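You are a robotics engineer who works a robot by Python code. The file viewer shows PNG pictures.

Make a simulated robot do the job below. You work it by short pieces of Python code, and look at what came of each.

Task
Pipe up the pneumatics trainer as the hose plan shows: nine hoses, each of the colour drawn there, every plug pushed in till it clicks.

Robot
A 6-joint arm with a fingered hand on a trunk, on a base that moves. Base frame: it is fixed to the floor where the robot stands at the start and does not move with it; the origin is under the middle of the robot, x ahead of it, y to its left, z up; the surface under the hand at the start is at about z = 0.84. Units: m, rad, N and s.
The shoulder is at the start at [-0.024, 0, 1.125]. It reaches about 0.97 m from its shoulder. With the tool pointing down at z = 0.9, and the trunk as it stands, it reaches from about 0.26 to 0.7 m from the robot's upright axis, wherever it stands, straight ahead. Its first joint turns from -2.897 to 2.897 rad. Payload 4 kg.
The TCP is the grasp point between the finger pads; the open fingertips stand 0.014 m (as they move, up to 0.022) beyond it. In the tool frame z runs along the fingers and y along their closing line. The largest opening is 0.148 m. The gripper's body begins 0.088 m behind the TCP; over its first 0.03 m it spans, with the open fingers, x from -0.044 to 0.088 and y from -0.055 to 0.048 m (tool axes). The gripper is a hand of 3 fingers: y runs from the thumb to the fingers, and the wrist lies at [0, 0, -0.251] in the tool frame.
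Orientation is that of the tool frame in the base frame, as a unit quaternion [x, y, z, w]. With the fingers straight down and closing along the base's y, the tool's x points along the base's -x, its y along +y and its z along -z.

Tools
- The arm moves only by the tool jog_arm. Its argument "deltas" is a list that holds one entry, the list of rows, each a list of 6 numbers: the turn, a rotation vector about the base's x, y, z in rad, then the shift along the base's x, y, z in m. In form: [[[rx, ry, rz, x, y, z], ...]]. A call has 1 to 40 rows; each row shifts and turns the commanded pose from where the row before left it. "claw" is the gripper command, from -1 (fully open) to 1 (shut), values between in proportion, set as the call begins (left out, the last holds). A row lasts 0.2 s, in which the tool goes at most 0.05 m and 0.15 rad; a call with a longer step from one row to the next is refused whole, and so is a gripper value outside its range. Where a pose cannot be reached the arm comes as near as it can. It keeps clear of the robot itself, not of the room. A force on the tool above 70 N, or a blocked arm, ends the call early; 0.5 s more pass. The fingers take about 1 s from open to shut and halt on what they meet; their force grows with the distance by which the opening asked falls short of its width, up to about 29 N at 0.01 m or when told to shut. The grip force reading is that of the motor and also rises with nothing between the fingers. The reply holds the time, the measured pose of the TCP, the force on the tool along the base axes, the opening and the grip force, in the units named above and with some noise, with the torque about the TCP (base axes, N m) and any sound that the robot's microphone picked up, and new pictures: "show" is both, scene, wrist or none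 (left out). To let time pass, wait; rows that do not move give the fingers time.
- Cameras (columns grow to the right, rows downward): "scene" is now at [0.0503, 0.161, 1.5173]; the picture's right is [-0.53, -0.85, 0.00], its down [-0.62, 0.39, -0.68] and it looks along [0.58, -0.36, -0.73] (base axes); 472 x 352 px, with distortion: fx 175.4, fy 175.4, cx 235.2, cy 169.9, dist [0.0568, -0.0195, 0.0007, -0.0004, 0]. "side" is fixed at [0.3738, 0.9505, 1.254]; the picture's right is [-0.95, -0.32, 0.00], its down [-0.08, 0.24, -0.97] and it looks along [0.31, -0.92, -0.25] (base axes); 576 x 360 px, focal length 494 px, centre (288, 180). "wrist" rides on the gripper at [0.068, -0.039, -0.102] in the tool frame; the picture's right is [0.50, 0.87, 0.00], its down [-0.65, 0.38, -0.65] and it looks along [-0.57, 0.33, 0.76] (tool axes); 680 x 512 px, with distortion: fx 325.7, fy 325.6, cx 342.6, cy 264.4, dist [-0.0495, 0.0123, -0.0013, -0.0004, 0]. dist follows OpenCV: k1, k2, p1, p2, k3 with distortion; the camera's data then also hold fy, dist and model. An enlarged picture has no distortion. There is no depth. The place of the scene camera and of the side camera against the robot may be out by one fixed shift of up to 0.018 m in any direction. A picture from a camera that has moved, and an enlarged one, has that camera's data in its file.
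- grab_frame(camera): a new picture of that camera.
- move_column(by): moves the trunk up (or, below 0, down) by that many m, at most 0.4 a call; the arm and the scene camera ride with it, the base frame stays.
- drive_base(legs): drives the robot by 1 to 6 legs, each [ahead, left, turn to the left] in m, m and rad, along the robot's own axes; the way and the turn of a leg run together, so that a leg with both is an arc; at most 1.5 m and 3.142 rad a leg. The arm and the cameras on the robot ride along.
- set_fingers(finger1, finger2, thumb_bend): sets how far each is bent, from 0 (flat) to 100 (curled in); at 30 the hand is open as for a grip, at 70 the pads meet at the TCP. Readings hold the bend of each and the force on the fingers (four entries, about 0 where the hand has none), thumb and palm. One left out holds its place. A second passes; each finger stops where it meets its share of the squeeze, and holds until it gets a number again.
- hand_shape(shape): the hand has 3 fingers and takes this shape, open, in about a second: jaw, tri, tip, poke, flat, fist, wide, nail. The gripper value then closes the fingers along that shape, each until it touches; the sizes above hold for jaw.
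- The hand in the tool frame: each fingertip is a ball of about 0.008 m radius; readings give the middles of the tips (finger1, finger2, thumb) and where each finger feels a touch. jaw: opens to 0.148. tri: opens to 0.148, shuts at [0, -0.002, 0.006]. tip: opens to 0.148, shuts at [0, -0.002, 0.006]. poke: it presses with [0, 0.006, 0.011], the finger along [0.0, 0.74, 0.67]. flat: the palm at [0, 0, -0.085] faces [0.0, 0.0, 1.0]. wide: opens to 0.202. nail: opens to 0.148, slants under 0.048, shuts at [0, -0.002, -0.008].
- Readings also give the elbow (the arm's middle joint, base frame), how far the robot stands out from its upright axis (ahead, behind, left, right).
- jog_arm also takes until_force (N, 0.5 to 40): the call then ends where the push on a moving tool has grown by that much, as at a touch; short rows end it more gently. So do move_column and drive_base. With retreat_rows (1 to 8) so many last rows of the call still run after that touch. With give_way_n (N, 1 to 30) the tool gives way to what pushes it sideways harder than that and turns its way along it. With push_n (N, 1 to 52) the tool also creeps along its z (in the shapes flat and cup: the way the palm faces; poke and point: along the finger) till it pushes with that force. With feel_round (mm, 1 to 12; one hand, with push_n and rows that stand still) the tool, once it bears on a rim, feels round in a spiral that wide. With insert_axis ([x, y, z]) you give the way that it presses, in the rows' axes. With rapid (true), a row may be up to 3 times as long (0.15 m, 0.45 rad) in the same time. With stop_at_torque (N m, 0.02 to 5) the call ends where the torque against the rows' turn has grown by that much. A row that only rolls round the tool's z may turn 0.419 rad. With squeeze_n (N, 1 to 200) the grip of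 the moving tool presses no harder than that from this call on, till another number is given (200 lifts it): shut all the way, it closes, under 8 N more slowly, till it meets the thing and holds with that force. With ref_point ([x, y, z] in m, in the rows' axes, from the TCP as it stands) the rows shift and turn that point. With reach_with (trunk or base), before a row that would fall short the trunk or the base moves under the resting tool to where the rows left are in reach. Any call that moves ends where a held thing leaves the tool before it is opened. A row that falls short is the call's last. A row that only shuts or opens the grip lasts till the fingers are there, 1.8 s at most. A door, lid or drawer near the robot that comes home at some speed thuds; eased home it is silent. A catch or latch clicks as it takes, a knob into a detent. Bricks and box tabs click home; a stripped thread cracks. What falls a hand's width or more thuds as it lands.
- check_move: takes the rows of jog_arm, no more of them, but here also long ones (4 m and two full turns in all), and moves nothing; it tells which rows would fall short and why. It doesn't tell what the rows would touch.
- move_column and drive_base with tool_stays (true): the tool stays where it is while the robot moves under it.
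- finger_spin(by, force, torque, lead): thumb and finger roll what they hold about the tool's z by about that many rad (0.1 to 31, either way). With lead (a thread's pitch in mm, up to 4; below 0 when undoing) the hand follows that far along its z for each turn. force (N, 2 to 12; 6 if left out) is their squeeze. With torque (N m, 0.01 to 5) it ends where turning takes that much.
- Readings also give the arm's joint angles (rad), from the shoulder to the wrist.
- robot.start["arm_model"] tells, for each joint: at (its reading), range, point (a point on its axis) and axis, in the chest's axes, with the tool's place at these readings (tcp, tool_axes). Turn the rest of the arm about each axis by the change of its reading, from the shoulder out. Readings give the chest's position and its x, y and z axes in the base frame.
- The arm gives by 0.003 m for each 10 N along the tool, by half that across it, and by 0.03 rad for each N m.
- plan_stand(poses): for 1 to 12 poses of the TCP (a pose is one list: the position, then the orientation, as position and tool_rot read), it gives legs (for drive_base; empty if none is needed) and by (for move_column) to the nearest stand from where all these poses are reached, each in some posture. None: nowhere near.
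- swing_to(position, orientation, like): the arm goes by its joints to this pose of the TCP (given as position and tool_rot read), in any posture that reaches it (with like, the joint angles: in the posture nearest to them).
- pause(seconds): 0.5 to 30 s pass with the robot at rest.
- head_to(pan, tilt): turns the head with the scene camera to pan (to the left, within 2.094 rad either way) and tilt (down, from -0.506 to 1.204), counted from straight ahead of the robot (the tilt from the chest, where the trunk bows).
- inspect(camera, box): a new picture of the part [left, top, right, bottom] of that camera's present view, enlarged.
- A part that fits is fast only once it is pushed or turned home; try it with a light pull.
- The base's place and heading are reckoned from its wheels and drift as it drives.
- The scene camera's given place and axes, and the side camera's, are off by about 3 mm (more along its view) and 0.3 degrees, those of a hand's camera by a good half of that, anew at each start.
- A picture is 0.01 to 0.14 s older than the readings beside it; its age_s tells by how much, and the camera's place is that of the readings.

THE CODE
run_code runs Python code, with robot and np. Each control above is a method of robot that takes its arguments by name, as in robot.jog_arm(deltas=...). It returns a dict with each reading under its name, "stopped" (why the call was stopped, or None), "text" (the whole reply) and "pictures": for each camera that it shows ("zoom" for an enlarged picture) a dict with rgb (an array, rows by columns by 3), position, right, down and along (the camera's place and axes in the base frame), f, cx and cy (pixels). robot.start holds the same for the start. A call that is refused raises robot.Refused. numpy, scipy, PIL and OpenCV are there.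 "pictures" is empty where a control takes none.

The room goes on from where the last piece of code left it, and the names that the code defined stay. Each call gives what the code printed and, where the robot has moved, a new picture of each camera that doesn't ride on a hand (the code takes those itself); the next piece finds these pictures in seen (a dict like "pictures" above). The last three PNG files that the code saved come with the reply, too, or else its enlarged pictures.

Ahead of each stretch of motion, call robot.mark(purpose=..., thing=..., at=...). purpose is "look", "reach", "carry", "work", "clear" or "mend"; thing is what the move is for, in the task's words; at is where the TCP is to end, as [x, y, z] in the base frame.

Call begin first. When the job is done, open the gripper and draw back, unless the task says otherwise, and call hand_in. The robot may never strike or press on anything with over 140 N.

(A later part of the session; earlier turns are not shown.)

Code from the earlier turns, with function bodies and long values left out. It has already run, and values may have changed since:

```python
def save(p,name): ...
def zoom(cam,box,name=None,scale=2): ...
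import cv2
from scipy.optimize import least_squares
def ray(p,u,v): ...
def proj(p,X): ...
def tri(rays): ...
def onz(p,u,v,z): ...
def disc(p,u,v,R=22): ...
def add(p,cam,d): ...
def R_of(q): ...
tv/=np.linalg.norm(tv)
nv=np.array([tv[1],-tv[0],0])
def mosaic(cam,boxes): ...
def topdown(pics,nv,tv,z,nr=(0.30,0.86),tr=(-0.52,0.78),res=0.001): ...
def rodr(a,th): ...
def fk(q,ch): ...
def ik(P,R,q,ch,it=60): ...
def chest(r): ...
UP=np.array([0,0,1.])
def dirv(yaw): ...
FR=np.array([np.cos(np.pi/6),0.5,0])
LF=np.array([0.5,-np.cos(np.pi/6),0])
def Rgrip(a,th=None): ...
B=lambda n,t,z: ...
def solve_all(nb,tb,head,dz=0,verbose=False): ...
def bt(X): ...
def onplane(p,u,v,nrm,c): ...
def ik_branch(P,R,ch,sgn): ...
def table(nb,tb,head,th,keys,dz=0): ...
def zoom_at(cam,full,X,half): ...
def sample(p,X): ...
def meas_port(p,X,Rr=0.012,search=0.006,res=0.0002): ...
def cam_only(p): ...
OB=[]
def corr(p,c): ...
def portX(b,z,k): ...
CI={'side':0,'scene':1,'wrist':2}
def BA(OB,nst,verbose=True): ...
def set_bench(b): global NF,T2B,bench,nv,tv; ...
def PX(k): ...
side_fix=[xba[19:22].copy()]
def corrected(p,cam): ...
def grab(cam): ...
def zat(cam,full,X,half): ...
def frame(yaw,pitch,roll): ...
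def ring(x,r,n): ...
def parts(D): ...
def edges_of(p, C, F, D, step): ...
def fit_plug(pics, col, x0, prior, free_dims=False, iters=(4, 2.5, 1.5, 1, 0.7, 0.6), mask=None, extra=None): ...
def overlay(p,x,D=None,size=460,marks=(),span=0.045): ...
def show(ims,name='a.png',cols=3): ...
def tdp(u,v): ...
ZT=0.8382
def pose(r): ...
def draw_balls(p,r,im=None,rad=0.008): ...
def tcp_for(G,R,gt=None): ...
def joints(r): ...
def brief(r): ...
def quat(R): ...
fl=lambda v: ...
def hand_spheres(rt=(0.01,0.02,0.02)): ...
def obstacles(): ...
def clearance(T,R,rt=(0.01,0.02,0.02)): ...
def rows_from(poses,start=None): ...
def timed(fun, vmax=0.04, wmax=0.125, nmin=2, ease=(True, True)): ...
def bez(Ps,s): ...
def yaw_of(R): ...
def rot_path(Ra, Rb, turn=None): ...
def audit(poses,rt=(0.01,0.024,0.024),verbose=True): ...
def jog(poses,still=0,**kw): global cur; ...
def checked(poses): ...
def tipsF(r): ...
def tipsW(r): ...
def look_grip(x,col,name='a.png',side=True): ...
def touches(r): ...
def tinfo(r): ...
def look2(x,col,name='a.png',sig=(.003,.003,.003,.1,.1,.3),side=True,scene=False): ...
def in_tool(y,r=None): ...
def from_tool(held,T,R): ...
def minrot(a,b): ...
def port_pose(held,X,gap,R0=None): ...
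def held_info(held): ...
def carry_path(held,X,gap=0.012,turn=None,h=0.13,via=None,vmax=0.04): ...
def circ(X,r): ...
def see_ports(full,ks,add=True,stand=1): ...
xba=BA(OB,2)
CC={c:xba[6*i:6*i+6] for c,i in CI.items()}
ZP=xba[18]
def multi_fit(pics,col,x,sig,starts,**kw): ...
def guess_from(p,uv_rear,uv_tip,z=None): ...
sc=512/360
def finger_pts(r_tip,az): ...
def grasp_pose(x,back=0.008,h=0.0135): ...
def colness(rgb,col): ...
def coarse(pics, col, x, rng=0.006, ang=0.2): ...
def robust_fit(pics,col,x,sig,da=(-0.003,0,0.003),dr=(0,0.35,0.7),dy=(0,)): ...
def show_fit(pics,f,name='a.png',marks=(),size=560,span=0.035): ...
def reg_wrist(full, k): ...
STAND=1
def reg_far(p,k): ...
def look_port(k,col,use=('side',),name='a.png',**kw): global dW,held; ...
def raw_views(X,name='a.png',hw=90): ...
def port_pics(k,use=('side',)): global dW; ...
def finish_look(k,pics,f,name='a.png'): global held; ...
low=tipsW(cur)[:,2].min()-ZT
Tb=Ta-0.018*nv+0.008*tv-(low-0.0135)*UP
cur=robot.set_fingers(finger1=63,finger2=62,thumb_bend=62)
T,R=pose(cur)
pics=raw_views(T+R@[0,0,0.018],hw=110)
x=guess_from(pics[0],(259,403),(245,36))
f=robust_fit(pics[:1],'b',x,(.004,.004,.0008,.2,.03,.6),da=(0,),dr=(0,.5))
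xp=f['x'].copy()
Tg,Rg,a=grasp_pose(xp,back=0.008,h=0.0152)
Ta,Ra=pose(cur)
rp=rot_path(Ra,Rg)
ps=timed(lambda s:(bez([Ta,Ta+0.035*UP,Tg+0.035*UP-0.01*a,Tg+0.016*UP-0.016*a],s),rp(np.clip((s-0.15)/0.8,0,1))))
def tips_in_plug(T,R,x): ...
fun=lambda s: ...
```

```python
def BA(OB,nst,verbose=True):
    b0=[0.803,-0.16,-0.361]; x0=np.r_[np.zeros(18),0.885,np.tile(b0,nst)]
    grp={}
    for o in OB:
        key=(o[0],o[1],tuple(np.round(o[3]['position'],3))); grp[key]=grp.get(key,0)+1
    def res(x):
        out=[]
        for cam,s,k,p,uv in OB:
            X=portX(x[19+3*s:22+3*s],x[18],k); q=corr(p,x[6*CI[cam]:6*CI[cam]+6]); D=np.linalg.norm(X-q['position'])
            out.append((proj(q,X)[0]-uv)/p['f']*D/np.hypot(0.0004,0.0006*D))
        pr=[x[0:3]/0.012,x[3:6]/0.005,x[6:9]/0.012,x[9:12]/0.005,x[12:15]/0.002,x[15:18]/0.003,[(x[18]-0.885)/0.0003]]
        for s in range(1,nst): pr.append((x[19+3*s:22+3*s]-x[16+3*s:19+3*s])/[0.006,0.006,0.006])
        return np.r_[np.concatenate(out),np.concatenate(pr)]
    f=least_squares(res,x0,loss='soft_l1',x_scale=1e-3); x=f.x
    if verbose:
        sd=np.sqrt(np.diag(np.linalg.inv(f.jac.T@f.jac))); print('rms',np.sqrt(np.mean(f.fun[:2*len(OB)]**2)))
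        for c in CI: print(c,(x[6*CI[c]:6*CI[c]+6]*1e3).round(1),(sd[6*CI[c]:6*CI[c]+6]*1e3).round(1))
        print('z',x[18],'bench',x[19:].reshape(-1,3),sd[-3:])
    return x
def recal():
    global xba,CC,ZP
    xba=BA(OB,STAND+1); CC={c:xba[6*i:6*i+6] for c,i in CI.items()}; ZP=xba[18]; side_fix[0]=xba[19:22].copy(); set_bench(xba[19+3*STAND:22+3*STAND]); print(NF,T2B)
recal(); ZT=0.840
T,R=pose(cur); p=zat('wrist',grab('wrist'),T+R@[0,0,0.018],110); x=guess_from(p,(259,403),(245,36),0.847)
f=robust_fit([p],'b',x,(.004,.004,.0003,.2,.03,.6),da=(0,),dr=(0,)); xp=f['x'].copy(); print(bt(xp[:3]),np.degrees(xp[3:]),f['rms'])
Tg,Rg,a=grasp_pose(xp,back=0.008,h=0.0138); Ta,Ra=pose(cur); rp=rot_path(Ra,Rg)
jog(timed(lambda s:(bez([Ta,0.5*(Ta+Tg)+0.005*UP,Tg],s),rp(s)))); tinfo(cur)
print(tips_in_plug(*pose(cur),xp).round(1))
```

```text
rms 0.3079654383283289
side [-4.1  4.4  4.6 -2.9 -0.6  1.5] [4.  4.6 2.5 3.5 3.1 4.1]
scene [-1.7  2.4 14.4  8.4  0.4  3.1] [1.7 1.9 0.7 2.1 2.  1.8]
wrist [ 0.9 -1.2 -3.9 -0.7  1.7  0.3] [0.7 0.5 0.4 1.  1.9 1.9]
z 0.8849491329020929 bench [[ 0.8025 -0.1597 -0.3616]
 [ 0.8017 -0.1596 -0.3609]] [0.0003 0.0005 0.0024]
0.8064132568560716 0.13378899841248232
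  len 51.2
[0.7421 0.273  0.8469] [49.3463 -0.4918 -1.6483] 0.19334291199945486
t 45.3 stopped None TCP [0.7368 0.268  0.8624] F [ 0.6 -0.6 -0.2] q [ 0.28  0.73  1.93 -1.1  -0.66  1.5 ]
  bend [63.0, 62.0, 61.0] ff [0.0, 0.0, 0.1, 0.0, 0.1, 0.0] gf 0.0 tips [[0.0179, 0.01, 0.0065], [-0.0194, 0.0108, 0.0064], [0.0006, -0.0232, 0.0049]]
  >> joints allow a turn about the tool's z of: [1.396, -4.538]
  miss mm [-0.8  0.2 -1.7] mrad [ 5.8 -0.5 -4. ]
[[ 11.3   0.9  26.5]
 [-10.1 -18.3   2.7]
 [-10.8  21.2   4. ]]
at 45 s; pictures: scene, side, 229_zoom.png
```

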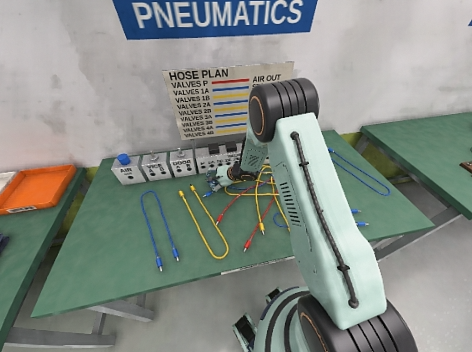

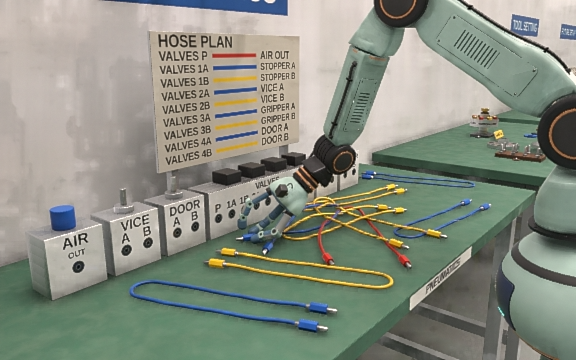

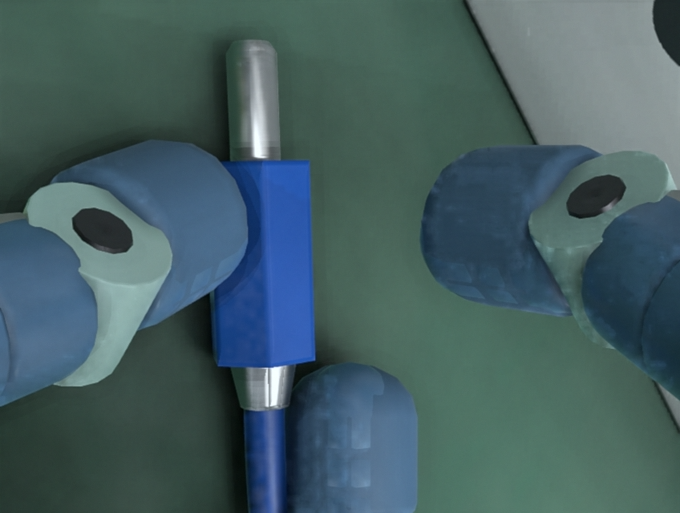

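```python
cur=robot.set_fingers(finger1=70,finger2=70,thumb_bend=66); brief(cur); print(tipsF(cur).round(1)); tinfo(cur)
T,R=pose(cur); pics=raw_views(T+R@[0,0,0.018],hw=100)
```

```text
t 46.7 stopped None TCP [0.7368 0.2682 0.8624] F [ 0.2  0.2 -0.4] q [ 0.28  0.73  1.93 -1.1  -0.66  1.5 ]
  bend [70.0, 69.0, 66.0] ff [0.1, 10.6, 0.1, 0.1, 10.0, 0.0] gf 11.0 tips [[0.0076, 0.0043, 0.006], [-0.0061, 0.0065, 0.007], [0.0002, -0.0173, 0.0066]]
  >> mean force: [-0.43, 0.04, -0.04]
  >> touch: [-, [-0.0054, 0.0006, 0.0068], [-0.0014, -0.0122, 0.0064]]
[[ 8.7  0.1  6. ]
 [-2.  -8.7  7. ]
 [-8.5 15.1  6.6]]
  touch f2 [-4.4 -3.2  6.8] h 14.6
  touch th [-7.3  9.9  6.4] h 12.7
at 47 s; pictures: scene, side, a.png
```

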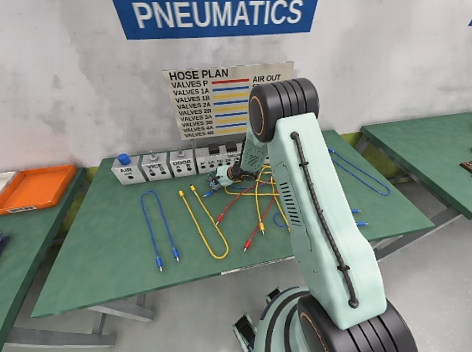

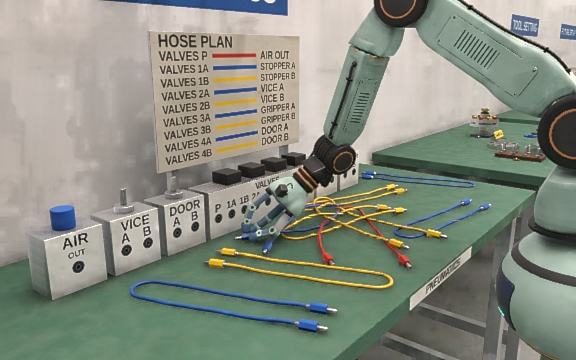

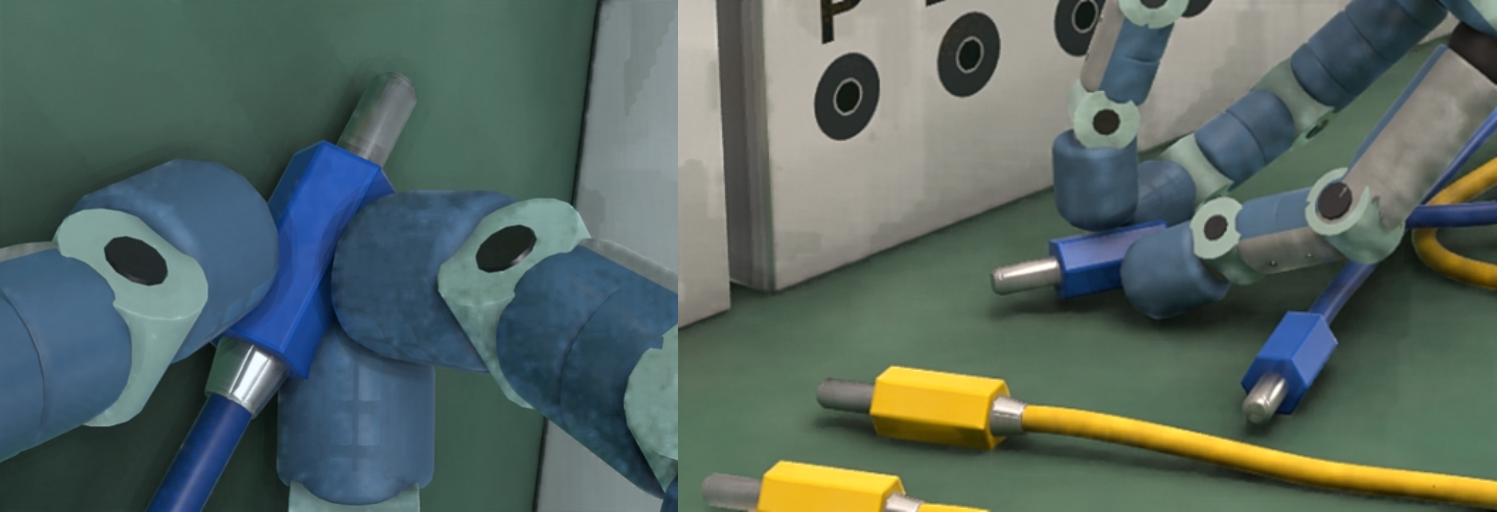

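```python
cur=robot.set_fingers(finger1=72); brief(cur); print(tipsF(cur).round(1)); tinfo(cur)
T,R=pose(cur); pics=raw_views(T+R@[0,0,0.018],hw=100)
x=xp.copy(); x[2]+=0.003; x[3]+=0.1; x[:3]+=0.002*a; x[5]=-0.4
f=robust_fit(pics,'b',x,(.003,.003,.003,.15,.15,.4),da=(0,),dr=(0,.35,.7)); show_fit(pics,f,'b.png'); held=in_tool(f['x']); held_info(held)
```

```text
t 47.9 stopped None TCP [0.7368 0.2682 0.8624] F [ 0.5 -0.1  0.4] q [ 0.28  0.73  1.93 -1.1  -0.66  1.5 ]
  bend [71.0, 68.0, 65.0] ff [1.6, 3.4, 0.0, 0.0, 3.1, 0.1] gf 4.1 tips [[0.0051, 0.0015, 0.0042], [-0.0084, 0.0073, 0.0074], [-0.0005, -0.0175, 0.0063]]
  >> mean force: [0.0, -0.1, 0.57]
  >> touch: [[0.0026, 0.0005, 0.0102], [-0.0058, 0.002, 0.0076], [-0.0023, -0.0124, 0.0072]]
[[  5.2   1.3   4.2]
 [ -3.6 -10.5   7.4]
 [ -9.2  14.9   6.3]]
  touch f1 [ 2.5  0.9 10.2] h 17.5
  touch f2 [-4.  -4.6  7.6] h 14.3
  touch th [-8.2  9.6  7.2] h 11.5
plug [0.7384 0.2765 0.8522] [ 49.5 -14.   22.9] [32, 89] 0.47
held c [-2.8  4.2 12.3] pitch-in-hand 27.8 yaw 0.5
   f1 touch in plug [ 0.6 -0.9  6.5] tip [-3.5  1.5 11.1]
   f2 touch in plug [-4.8 -7.7  4.4] tip [ -4.9 -12.9   7. ]
   th touch in plug [-7.   4.2 -4.3] tip [-8.2  8.9 -6.8]
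at 48 s; pictures: scene, side, a.png, b.png
```

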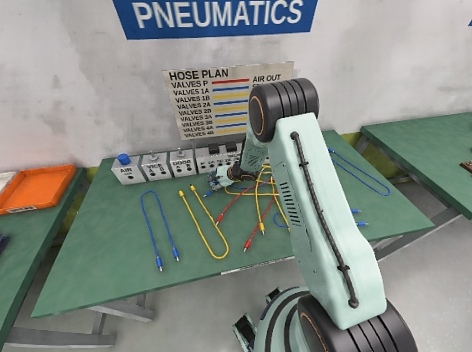

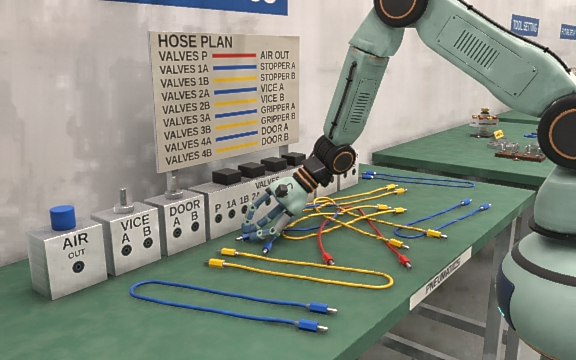

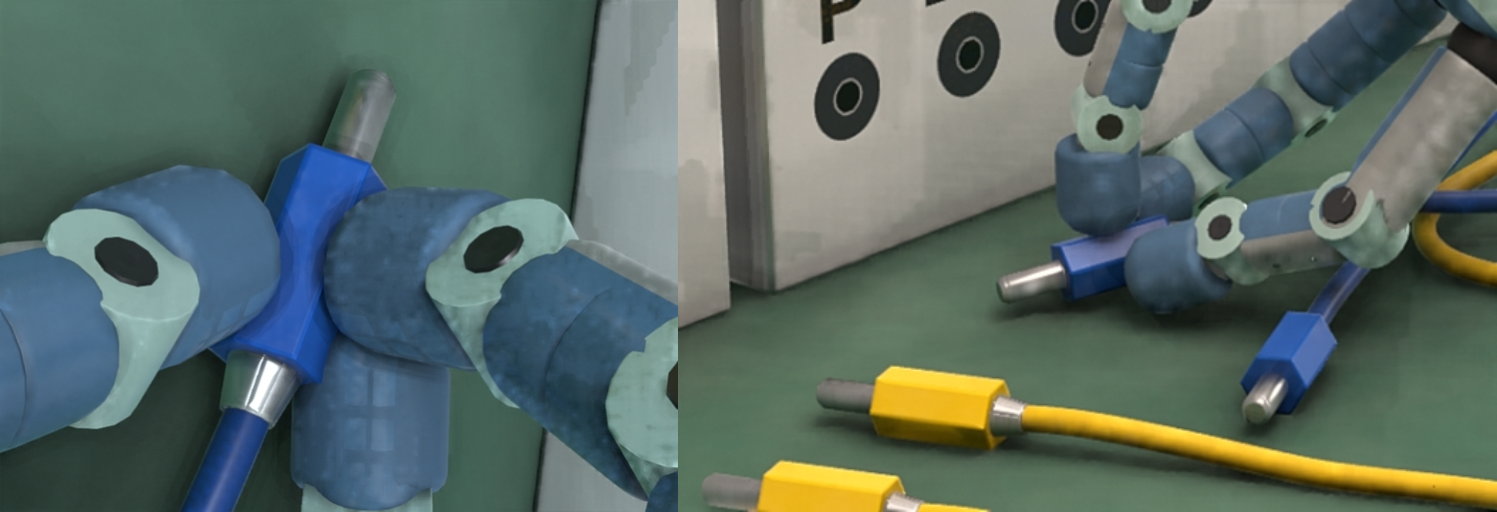

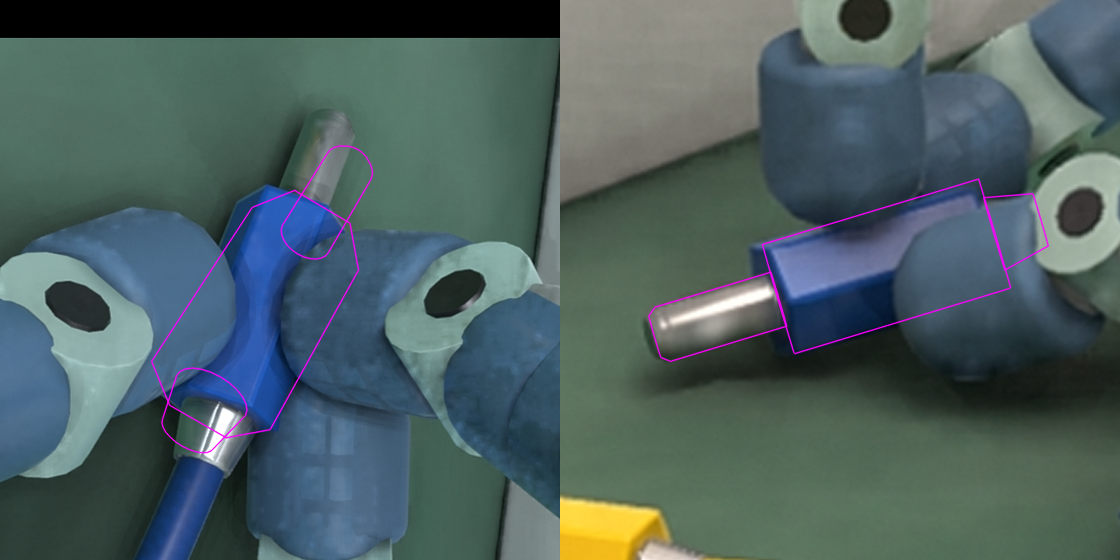

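```python
cur=robot.set_fingers(finger1=71,finger2=70,thumb_bend=67); brief(cur); print(tipsF(cur).round(1)); tinfo(cur)
T,R=pose(cur); pics=raw_views(T+R@[0,0,0.018],hw=100)
x=f['x'].copy(); x[3]+=np.radians(12)
f=robust_fit(pics,'b',x,(.003,.003,.003,.15,.15,.4),da=(0,0.003),dr=(0,.35,.7)); show_fit(pics,f,'b.png'); held=in_tool(f['x']); held_info(held)
```

```text
t 49.4 stopped None TCP [0.738  0.2675 0.8658] F [ 0.8 -0.6  5.5] q [ 0.28  0.73  1.93 -1.1  -0.66  1.5 ]
  bend [71.0, 71.0, 61.0] ff [0.0, 6.3, 0.0, 0.1, 5.1, 0.0] gf 5.6 tips [[0.0057, 0.0033, 0.0058], [-0.0074, -0.0033, 0.0042], [0.0006, -0.0249, 0.0059]]
  >> mean force: [0.65, -0.28, 2.01]
  >> touch: [-, [-0.0093, -0.0081, 0.0096], [-0.0034, -0.0196, 0.0084]]
[[  6.6  -0.    5.8]
 [ -8.1  -0.8   4.2]
 [-11.9  21.9   5.9]]
  touch f2 [-12.1   2.4   9.6] h 10.4
  touch th [-12.7  15.3   8.4] h 10.8
plug [0.7413 0.276  0.847 ] [67.2  3.5 76.9] [35, 23] 0.36
held c [-8.4  3.  18.9] pitch-in-hand 45.2 yaw 18.3
   f2 touch in plug [-8.9  4.4 -1.4] tip [-10.8  10.3   2.7]
   th touch in plug [ -6.1   7.5 -13.7] tip [ -5.1  11.2 -19.6]
at 49 s; pictures: scene, side, a.png, b.png
```

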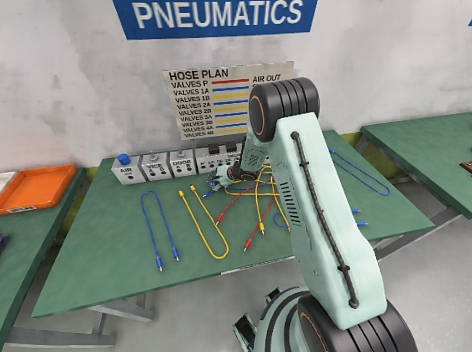

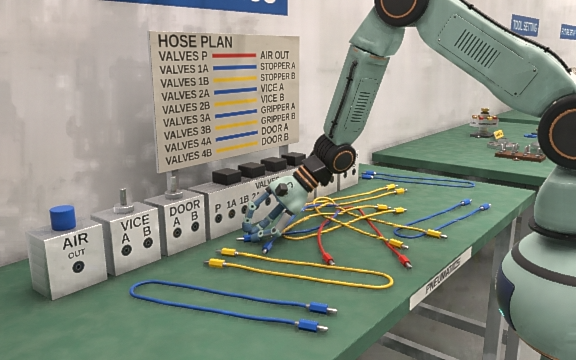

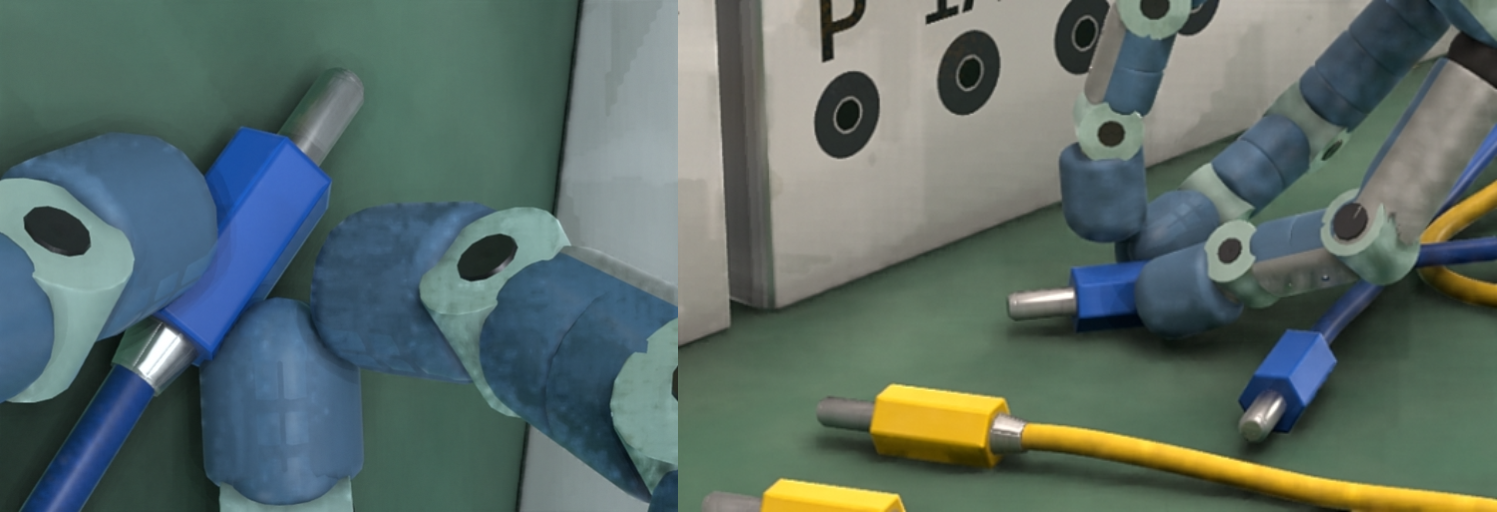

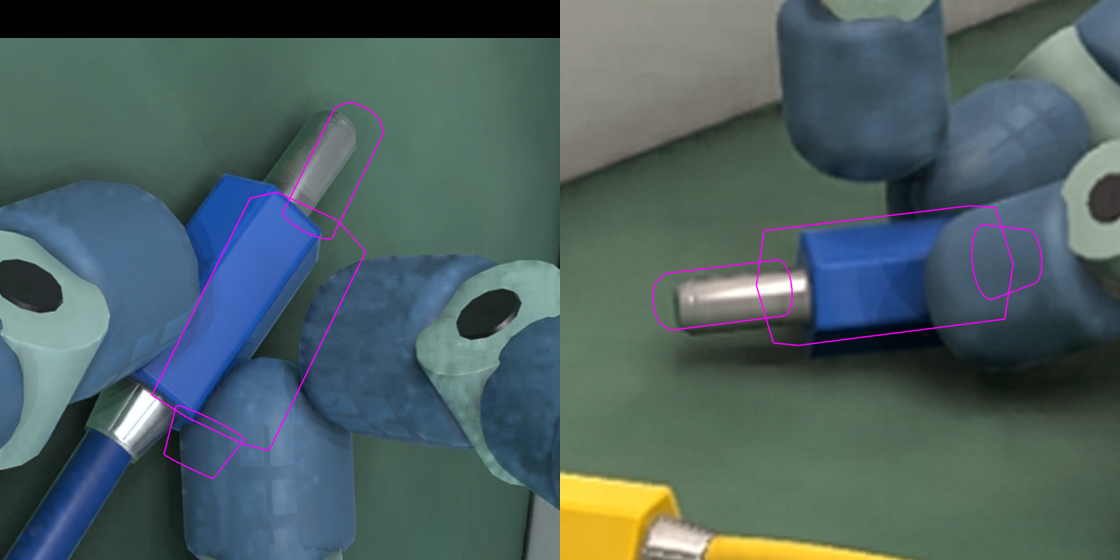

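```python
Ta,Ra=pose(cur)
jog([(Ta+0.003*UP,Ra),(Ta+0.004*UP,Ra)],claw=0.60); tinfo(cur); print(tipsF(cur).round(1),cur['shape'])
T,R=pose(cur); pics=raw_views(T+R@[0,0,0.018],hw=100)
def table_fit(x,col,rolls=(0,.5),name='b.png',zs=0.0008,da=(-0.003,0.003),dy=(0,)):
    a=dirv(x[3]); p=zat('wrist',grab('wrist'),np.array([x[:3]-0.03*a,x[:3]+0.04*a]),70)
    x=x.copy(); z0=x[2]; x=coarse([p],col,x); o,d=p['position'],x[:3]-p['position']; x[:3]=o+d*(z0-o[2])/d[2]; x[4]=0
    f=robust_fit([p],col,x,(.004,.004,zs,.2,.04,.6),da=da,dr=rolls,dy=dy); show_fit([p],f,name); return f
x=xp.copy(); x[:3]+=0.006*np.cross(UP,a); x[3]+=0.1; f=table_fit(x,'b')
```

```text
t 50.3 stopped None TCP [0.7374 0.2694 0.8666] F [0.1 0.1 0.3] q [ 0.28  0.72  1.94 -1.11 -0.66  1.51]
  bend [64.0, 63.0, 58.0] ff [0.0, 0.0, 0.0, 0.1, 0.1, 0.1] gf 0.0 tips [[0.0169, 0.01, 0.0044], [-0.0188, 0.008, 0.0051], [-0.0001, -0.03, 0.0058]]
  >> joints allow a turn about the tool's z of: [1.396, -4.538]
  miss mm [-0.6  1.9 -3.2] mrad [-3.6  2.1  1.6]
[[ 19.6  -0.2   4.4]
 [-12.3 -16.3   5.1]
 [-15.1  25.9   5.8]] jaw
plug [0.7371 0.2764 0.8475] [53.9 -3.7 44.3] [96] 0.17
at 51 s; pictures: scene, side, a.png, b.png
```

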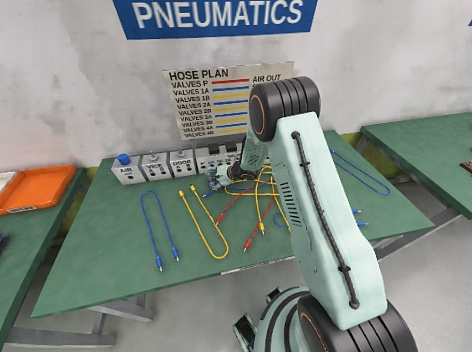

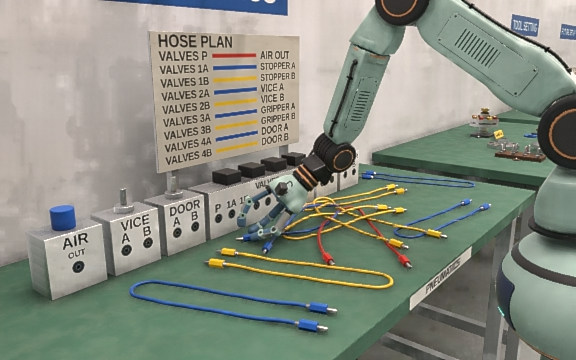

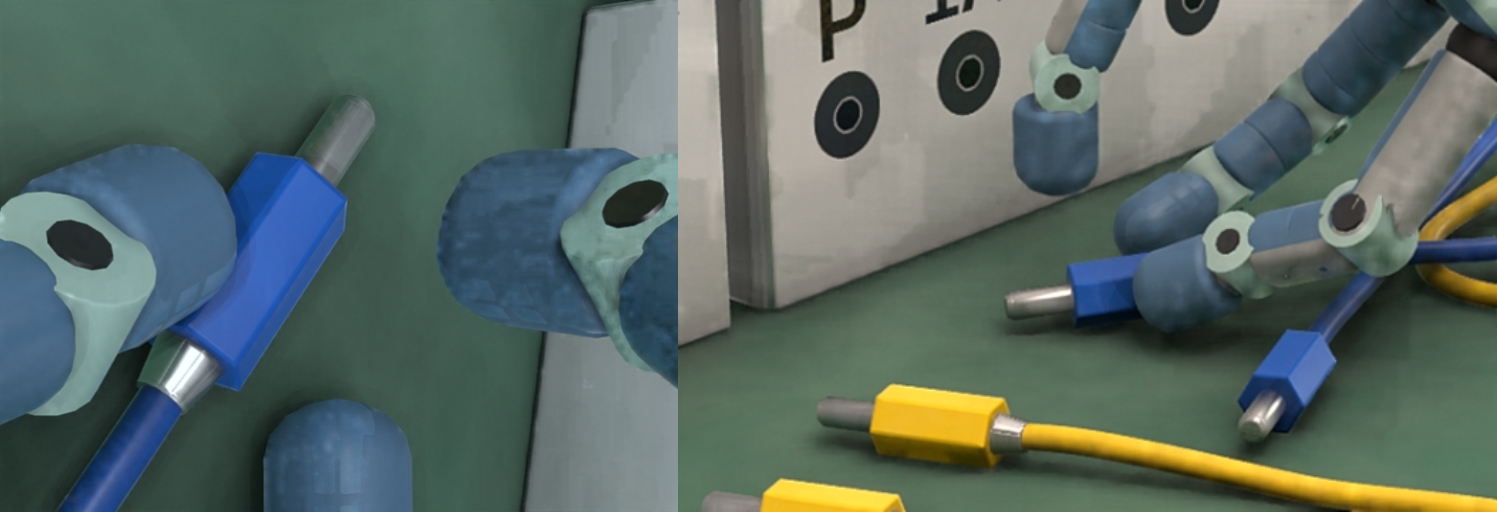

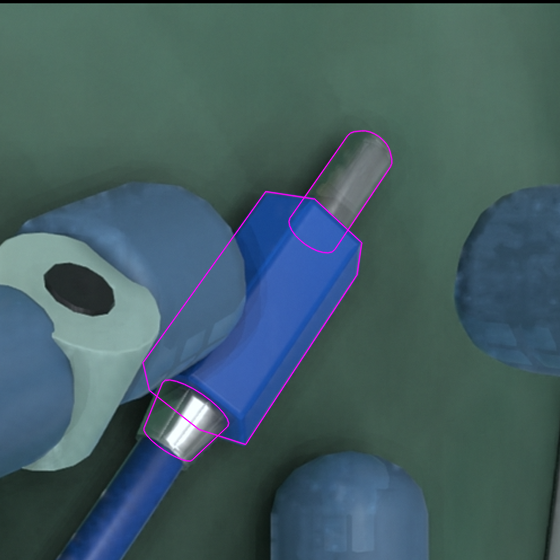

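```python
xp=f['x'].copy(); Tg,Rg,a=grasp_pose(xp,back=0.008,h=0.0142); Ta,Ra=pose(cur); rp=rot_path(Ra,Rg)
Tg=Tg-0.001*np.cross(UP,a)
jog([(Tg+0.003*UP,rp(0.8)),(Tg,Rg)],claw=0.68); tinfo(cur); print(tipsF(cur).round(1),cur['finger_gap'])
print(tips_in_plug(*pose(cur),xp).round(1))
T,R=pose(cur); pics=raw_views(T+R@[0,0,0.018],hw=100)
```

```text
t 51.6 stopped None TCP [0.7333 0.2701 0.8656] F [0.5 0.5 0. ] q [ 0.3   0.74  1.9  -1.24 -0.68  1.56]
  bend [68.0, 67.0, 64.0] ff [0.0, 0.1, 0.1, 0.0, 0.0, 0.0] gf 0.2 tips [[0.0119, 0.0067, 0.0031], [-0.013, 0.0083, 0.0032], [0.0003, -0.0172, 0.0038]]
  >> joints allow a turn about the tool's z of: [1.396, -4.538]
  miss mm [-0.7 -0.3  1.1] mrad [-1.1  1.1  1.5]
[[ 13.7   0.1   3.1]
 [ -7.1 -13.7   3.2]
 [ -8.3  15.    3.8]] 0.0247
[[  4.1  -0.4  26.1]
 [ -9.7 -14.3  10.6]
 [-10.2  14.4   9.3]]
at 52 s; pictures: scene, side, a.png
```

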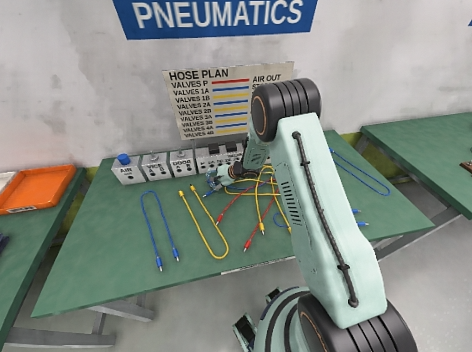

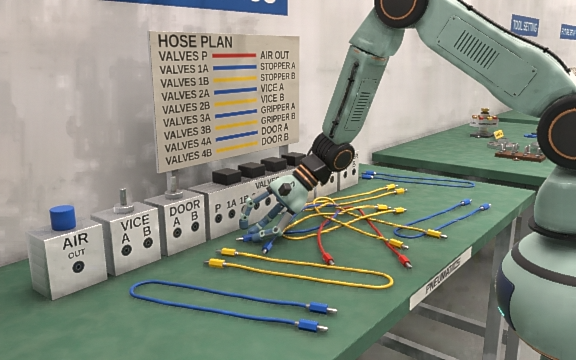

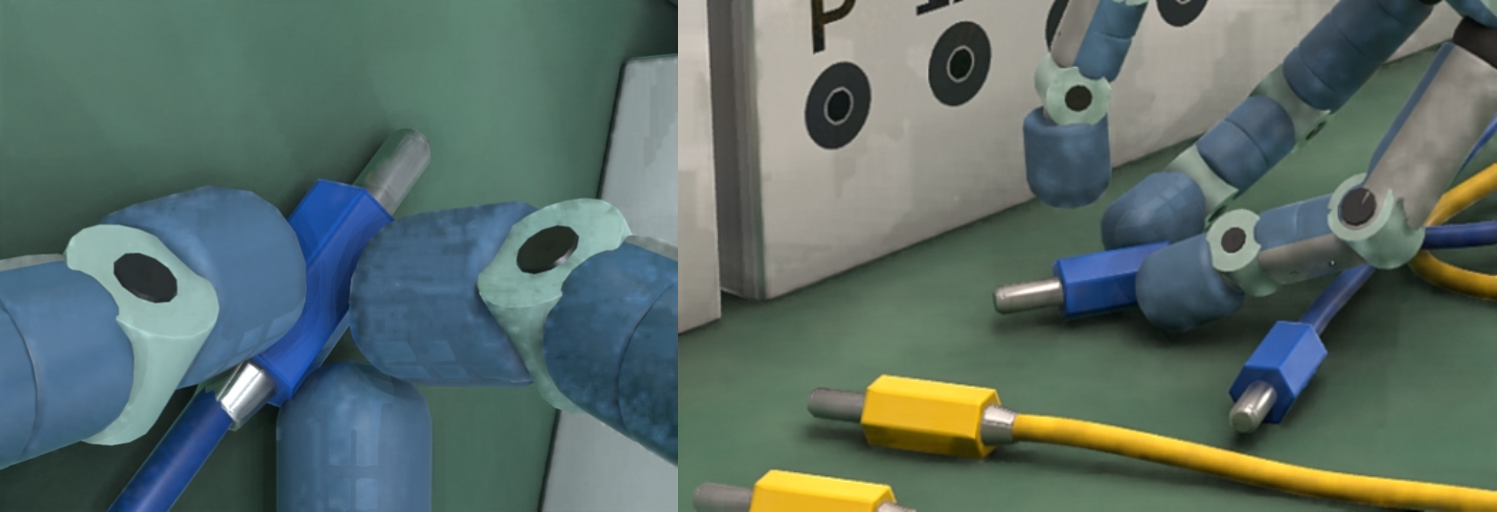

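```python
Ta,Ra=pose(cur)
jog([(Ta-0.003*UP+0.001*a,Ra),(Ta-0.0062*UP+0.002*a,Ra)]); tinfo(cur); print(tips_in_plug(*pose(cur),xp).round(1))
jog([],still=1,claw=1.0,squeeze_n=20); tinfo(cur); print(tipsF(cur).round(1),cur['finger_gap']); print(tips_in_plug(*pose(cur),xp).round(1))
T,R=pose(cur); pics=raw_views(T+R@[0,0,0.018],hw=100)
```

```text
t 53.0 stopped None TCP [0.7351 0.2709 0.8609] F [-1.5  0.7  4.1] q [ 0.3   0.75  1.9  -1.23 -0.69  1.55]
  bend [64.0, 63.0, 64.0] ff [0.1, 0.4, 0.0, 0.0, 3.6, 0.0] gf 0.1 tips [[0.0182, 0.0099, 0.0051], [-0.0167, 0.0095, 0.0055], [0.0001, -0.0186, 0.0058]]
  >> touch: [-, [-0.0197, 0.0064, 0.0146], [-0.0046, -0.0196, 0.0141]]
  >> joints allow a turn about the tool's z of: [1.396, -4.538]
  miss mm [ 0.7 -0.8  1.5] mrad [2.6 0.3 0.8]
  touch f2 [-13.9 -15.4  14.6] h 0.8
  touch th [-13.8  14.7  14.1] h 1.3
[[ 12.   -1.1  25.3]
 [ -8.  -18.2   2.4]
 [ -7.5  14.5   2.7]]
t 53.7 stopped None TCP [0.7353 0.2717 0.8592] F [-1.   0.4  1.1] q [ 0.3   0.75  1.9  -1.23 -0.68  1.55]
  bend [67.0, 65.0, 65.0] ff [0.0, 1.0, 0.0, 0.0, 1.5, 0.1] gf 0.1 tips [[0.0122, 0.0073, 0.0058], [-0.014, 0.0092, 0.007], [0.0003, -0.0158, 0.0047]]
  >> mean force: [-0.4, 0.67, 2.26]
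  >> touch: [-, [-0.0107, 0.0031, 0.0094], [-0.004, -0.0132, 0.0095]]
  >> joints allow a turn about the tool's z of: [1.396, -4.538]
  touch f2 [-7.7 -8.   9.4] h 7.2
  touch th [-10.1   9.4   9.5] h 5.4
[[ 14.2  -0.2   5.8]
 [ -7.5 -15.    7. ]
 [ -7.6  13.8   4.7]] 0.0143
[[  9.   -1.5  18.3]
 [ -4.7 -16.3   1.3]
 [ -6.5  12.5   2.9]]
at 54 s; pictures: scene, side, a.png
```

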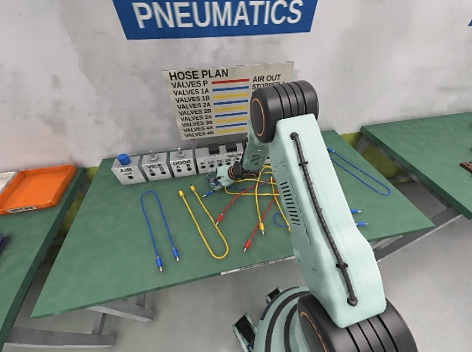

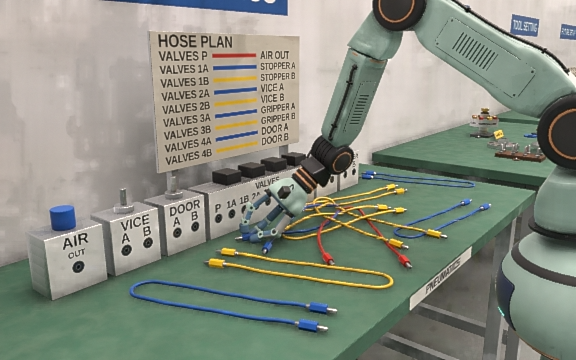

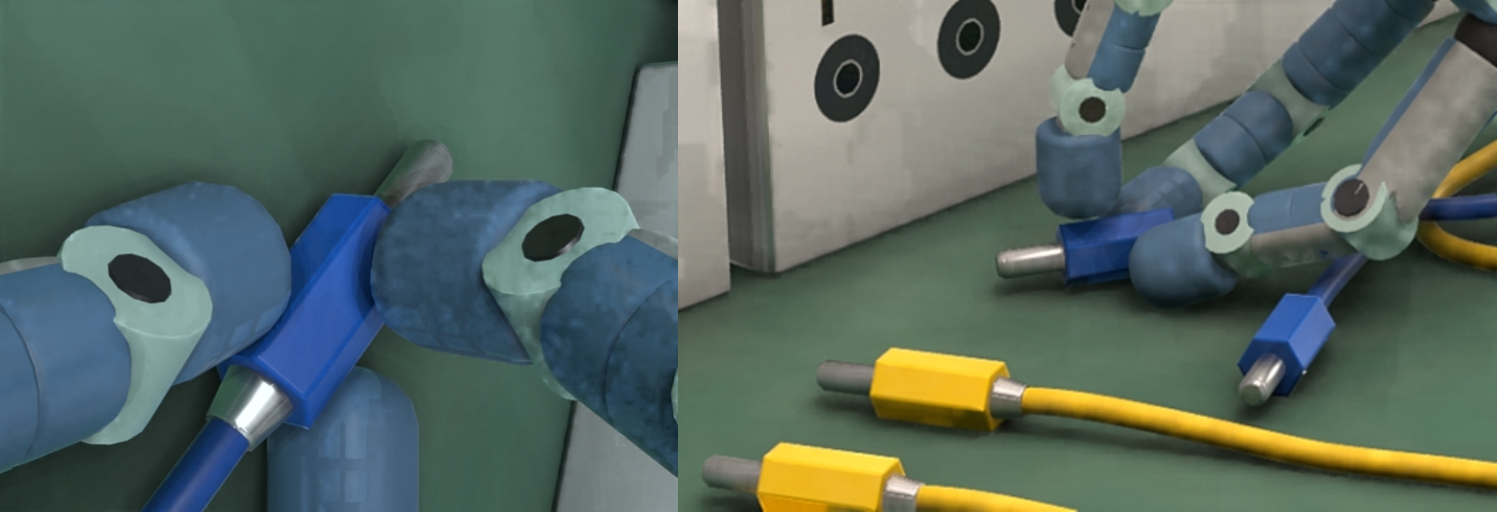

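```python
cur=robot.pause(seconds=0.8); brief(cur); tinfo(cur); print(tipsF(cur).round(1),cur['finger_gap']); print(tips_in_plug(*pose(cur),xp).round(1))
T,R=pose(cur); pics=raw_views(T+R@[0,0,0.018],hw=100)
```

```text
t 54.5 stopped None TCP [0.7349 0.2708 0.8608] F [-0.5  1.2  5.2] q [ 0.3   0.75  1.9  -1.23 -0.69  1.54]
  bend [70.0, 68.0, 65.0] ff [13.8, 11.1, 0.0, 0.0, 11.5, 0.0] gf 16.5 tips [[0.0063, 0.003, 0.0049], [-0.0101, 0.0082, 0.0053], [-0.0002, -0.0141, 0.0054]]
  >> mean force: [0.37, 0.23, 3.29]
  >> touch: [[0.0056, 0.0021, 0.0132], [-0.0069, 0.0029, 0.0061], [-0.002, -0.0098, 0.0048]]
  touch f1 [ 5.9  1.  13.2] h 16.4
  touch f2 [-4.5 -6.   6.1] h 13.4
  touch th [-6.6  7.5  4.8] h 12.6
[[  7.    0.6   4.9]
 [ -4.6 -12.2   5.3]
 [ -7.2  12.1   5.4]] 0.0135
[[  2.5  -0.9  15.2]
 [ -4.9 -13.7   6.3]
 [ -6.6  10.6   4.3]]
at 55 s; pictures: scene, side, a.png
```

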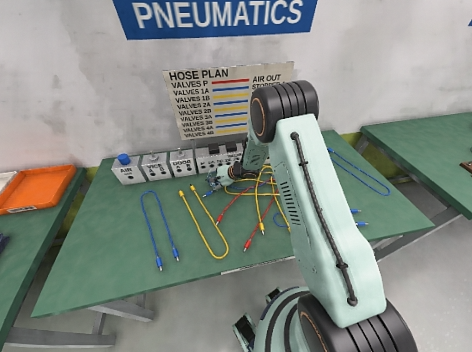

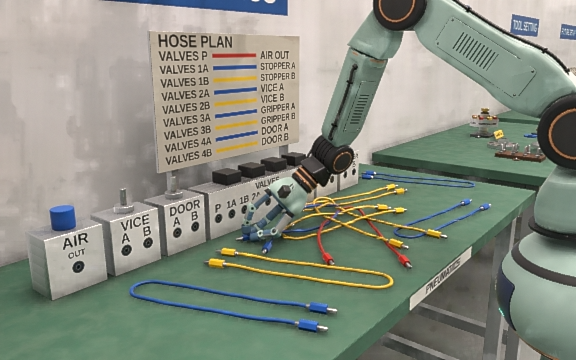

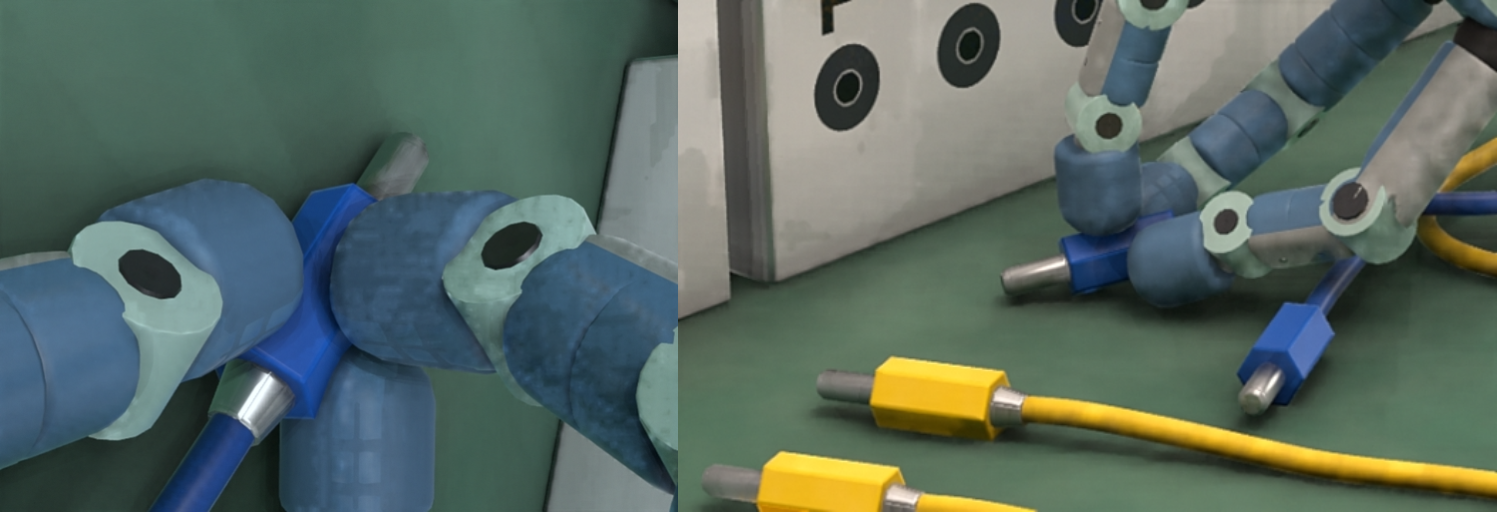

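```python
def nominal_held(pih=28,yaw=0,c=(-2,0.5,13)):
    p,y=np.radians(pih),np.radians(yaw); a=np.cos(y)*(np.sin(p)*FR+np.cos(p)*np.array([0,0,1.]))+np.sin(y)*LF
    l=LF-a*(a@LF); l/=np.linalg.norm(l); F=np.c_[a,l,np.cross(a,l)]@rodr(np.array([1.,0,0]),0.5)
    return (c[0]*FR+c[1]*LF+[0,0,c[2]])*1e-3,F
held=nominal_held()
ps=carry_path(held,PX('1A'),gap=0.02,h=0.07,vmax=0.03); au=audit(ps,(0.01,0.014,0.014))
robot.mark(purpose='carry',thing='blue hose plug to VALVES 1A',at=fl(ps[-1][0]))
jog(ps); tinfo(cur); print(tipsF(cur).round(1))
pics=port_pics('1A'); show([cv2.resize(p['rgb'],(int(p['rgb'].shape[1]*512/p['rgb'].shape[0]),512)) for p in pics],'a.png')
```

```text
audit {'n': 11.0, 'err': 0.0, 'lim': 0.324, 'j5': 0.672, 'dq': 0.241, 'box': 0.04, 'table': 0.016} q_end [-0.07  0.72  2.11  0.48 -0.92  0.94]
t 55.6 stopped stopped in row 3: the held thing left the tool; the commanded pose is now the measured one TCP [0.7329 0.2675 0.8845] F [-0.1 -0.4  0.1] q [ 0.29  0.68  1.96 -1.18 -0.67  1.54]
  bend [71.0, 69.0, 68.0] ff [0.1, 0.0, 0.0, 0.1, 0.0, 0.0] gf 0.1 tips [[0.005, 0.0018, 0.0069], [-0.0078, 0.0059, 0.0074], [-0.0006, -0.0118, 0.0057]]
  >> joints allow a turn about the tool's z of: [1.396, -4.538]
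  >> stopped in row 3: the held thing left the tool; the commanded pose is now the measured one
  miss mm [-13.    8.2  -8.3] mrad [-106.2  216.4  889.7]
[[ 5.2  0.9  6.9]
 [-3.8 -9.   7.4]
 [-6.4  9.9  5.7]]
  wrist reg [ 0.8 -0.5 -1.5] [('DB', np.float64(11.09), 72), ('P', np.float64(11.07), 72), ('1B', np.float64(11.08), 46)]
   side reg [-0.   0.  -0.2] 3
at 56 s; pictures: scene, side, a.png
```

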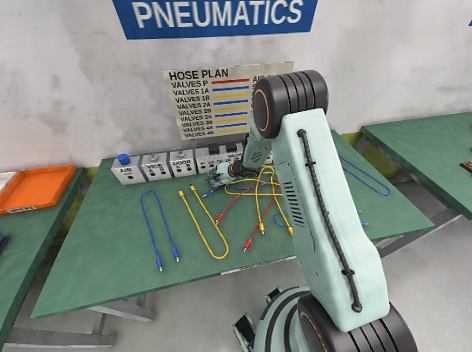

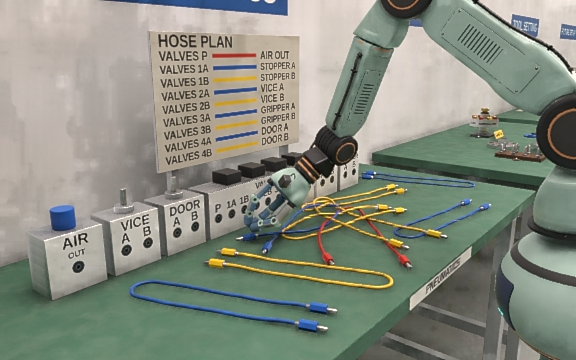

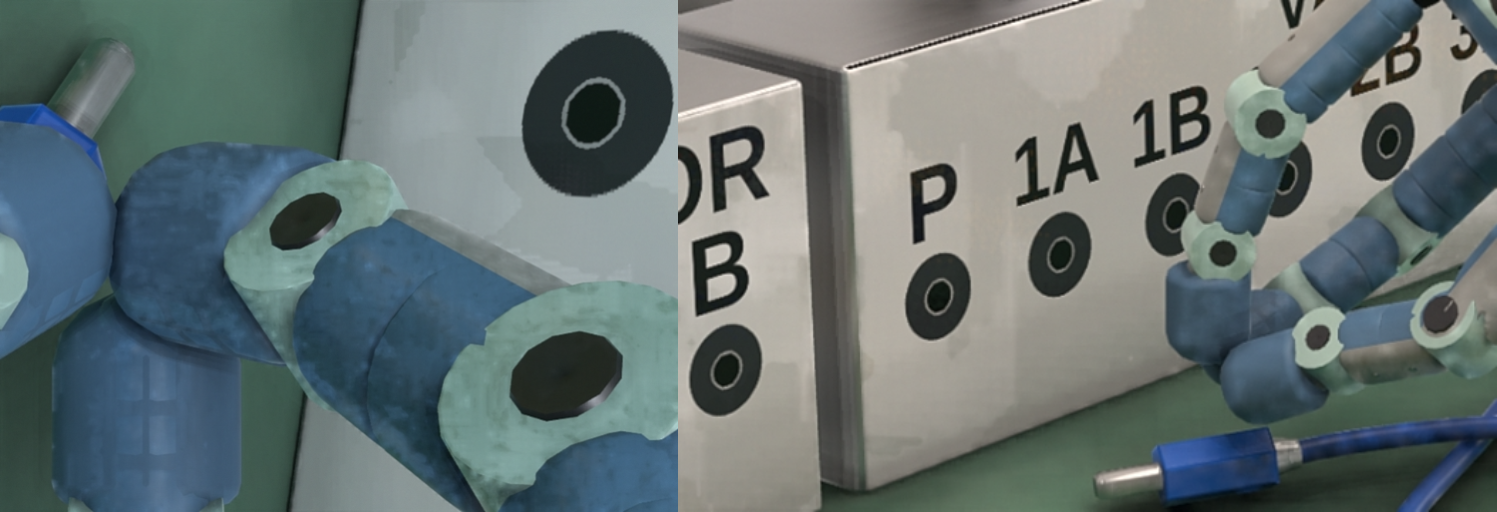

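```python
robot.mark(purpose='mend',thing='blue hose plug',at=fl(Tg))
cur=robot.set_fingers(finger1=65,finger2=62,thumb_bend=62); brief(cur)
x=guess_from(pics[1],((1301-680)/sc,450/sc),((1094-680)/sc,486/sc),0.8475); print(bt(x[:3]),np.degrees(x[3]))
x[3]=np.radians(52); f=table_fit(x,'b',rolls=(0,.35,.7),dy=(0,))
```

```text
t 56.6 stopped None TCP [0.7324 0.2675 0.8844] F [-0.1 -0.9  0.2] q [ 0.29  0.68  1.96 -1.18 -0.67  1.54]
  bend [65.0, 62.0, 62.0] ff [0.0, 0.0, 0.1, 0.0, 0.0, 0.0] gf 0.1 tips [[0.0152, 0.0091, 0.0059], [-0.019, 0.0112, 0.0052], [0.0003, -0.023, 0.006]]
  >> mean force: [-0.14, -0.43, 0.11]
  len 54.4
[0.7416 0.2719 0.8475] 65.44279903368295
plug [0.7397 0.2763 0.8477] [57.1 -3.4 31.7] [90] 0.2
at 57 s; pictures: scene, side, b.png
```

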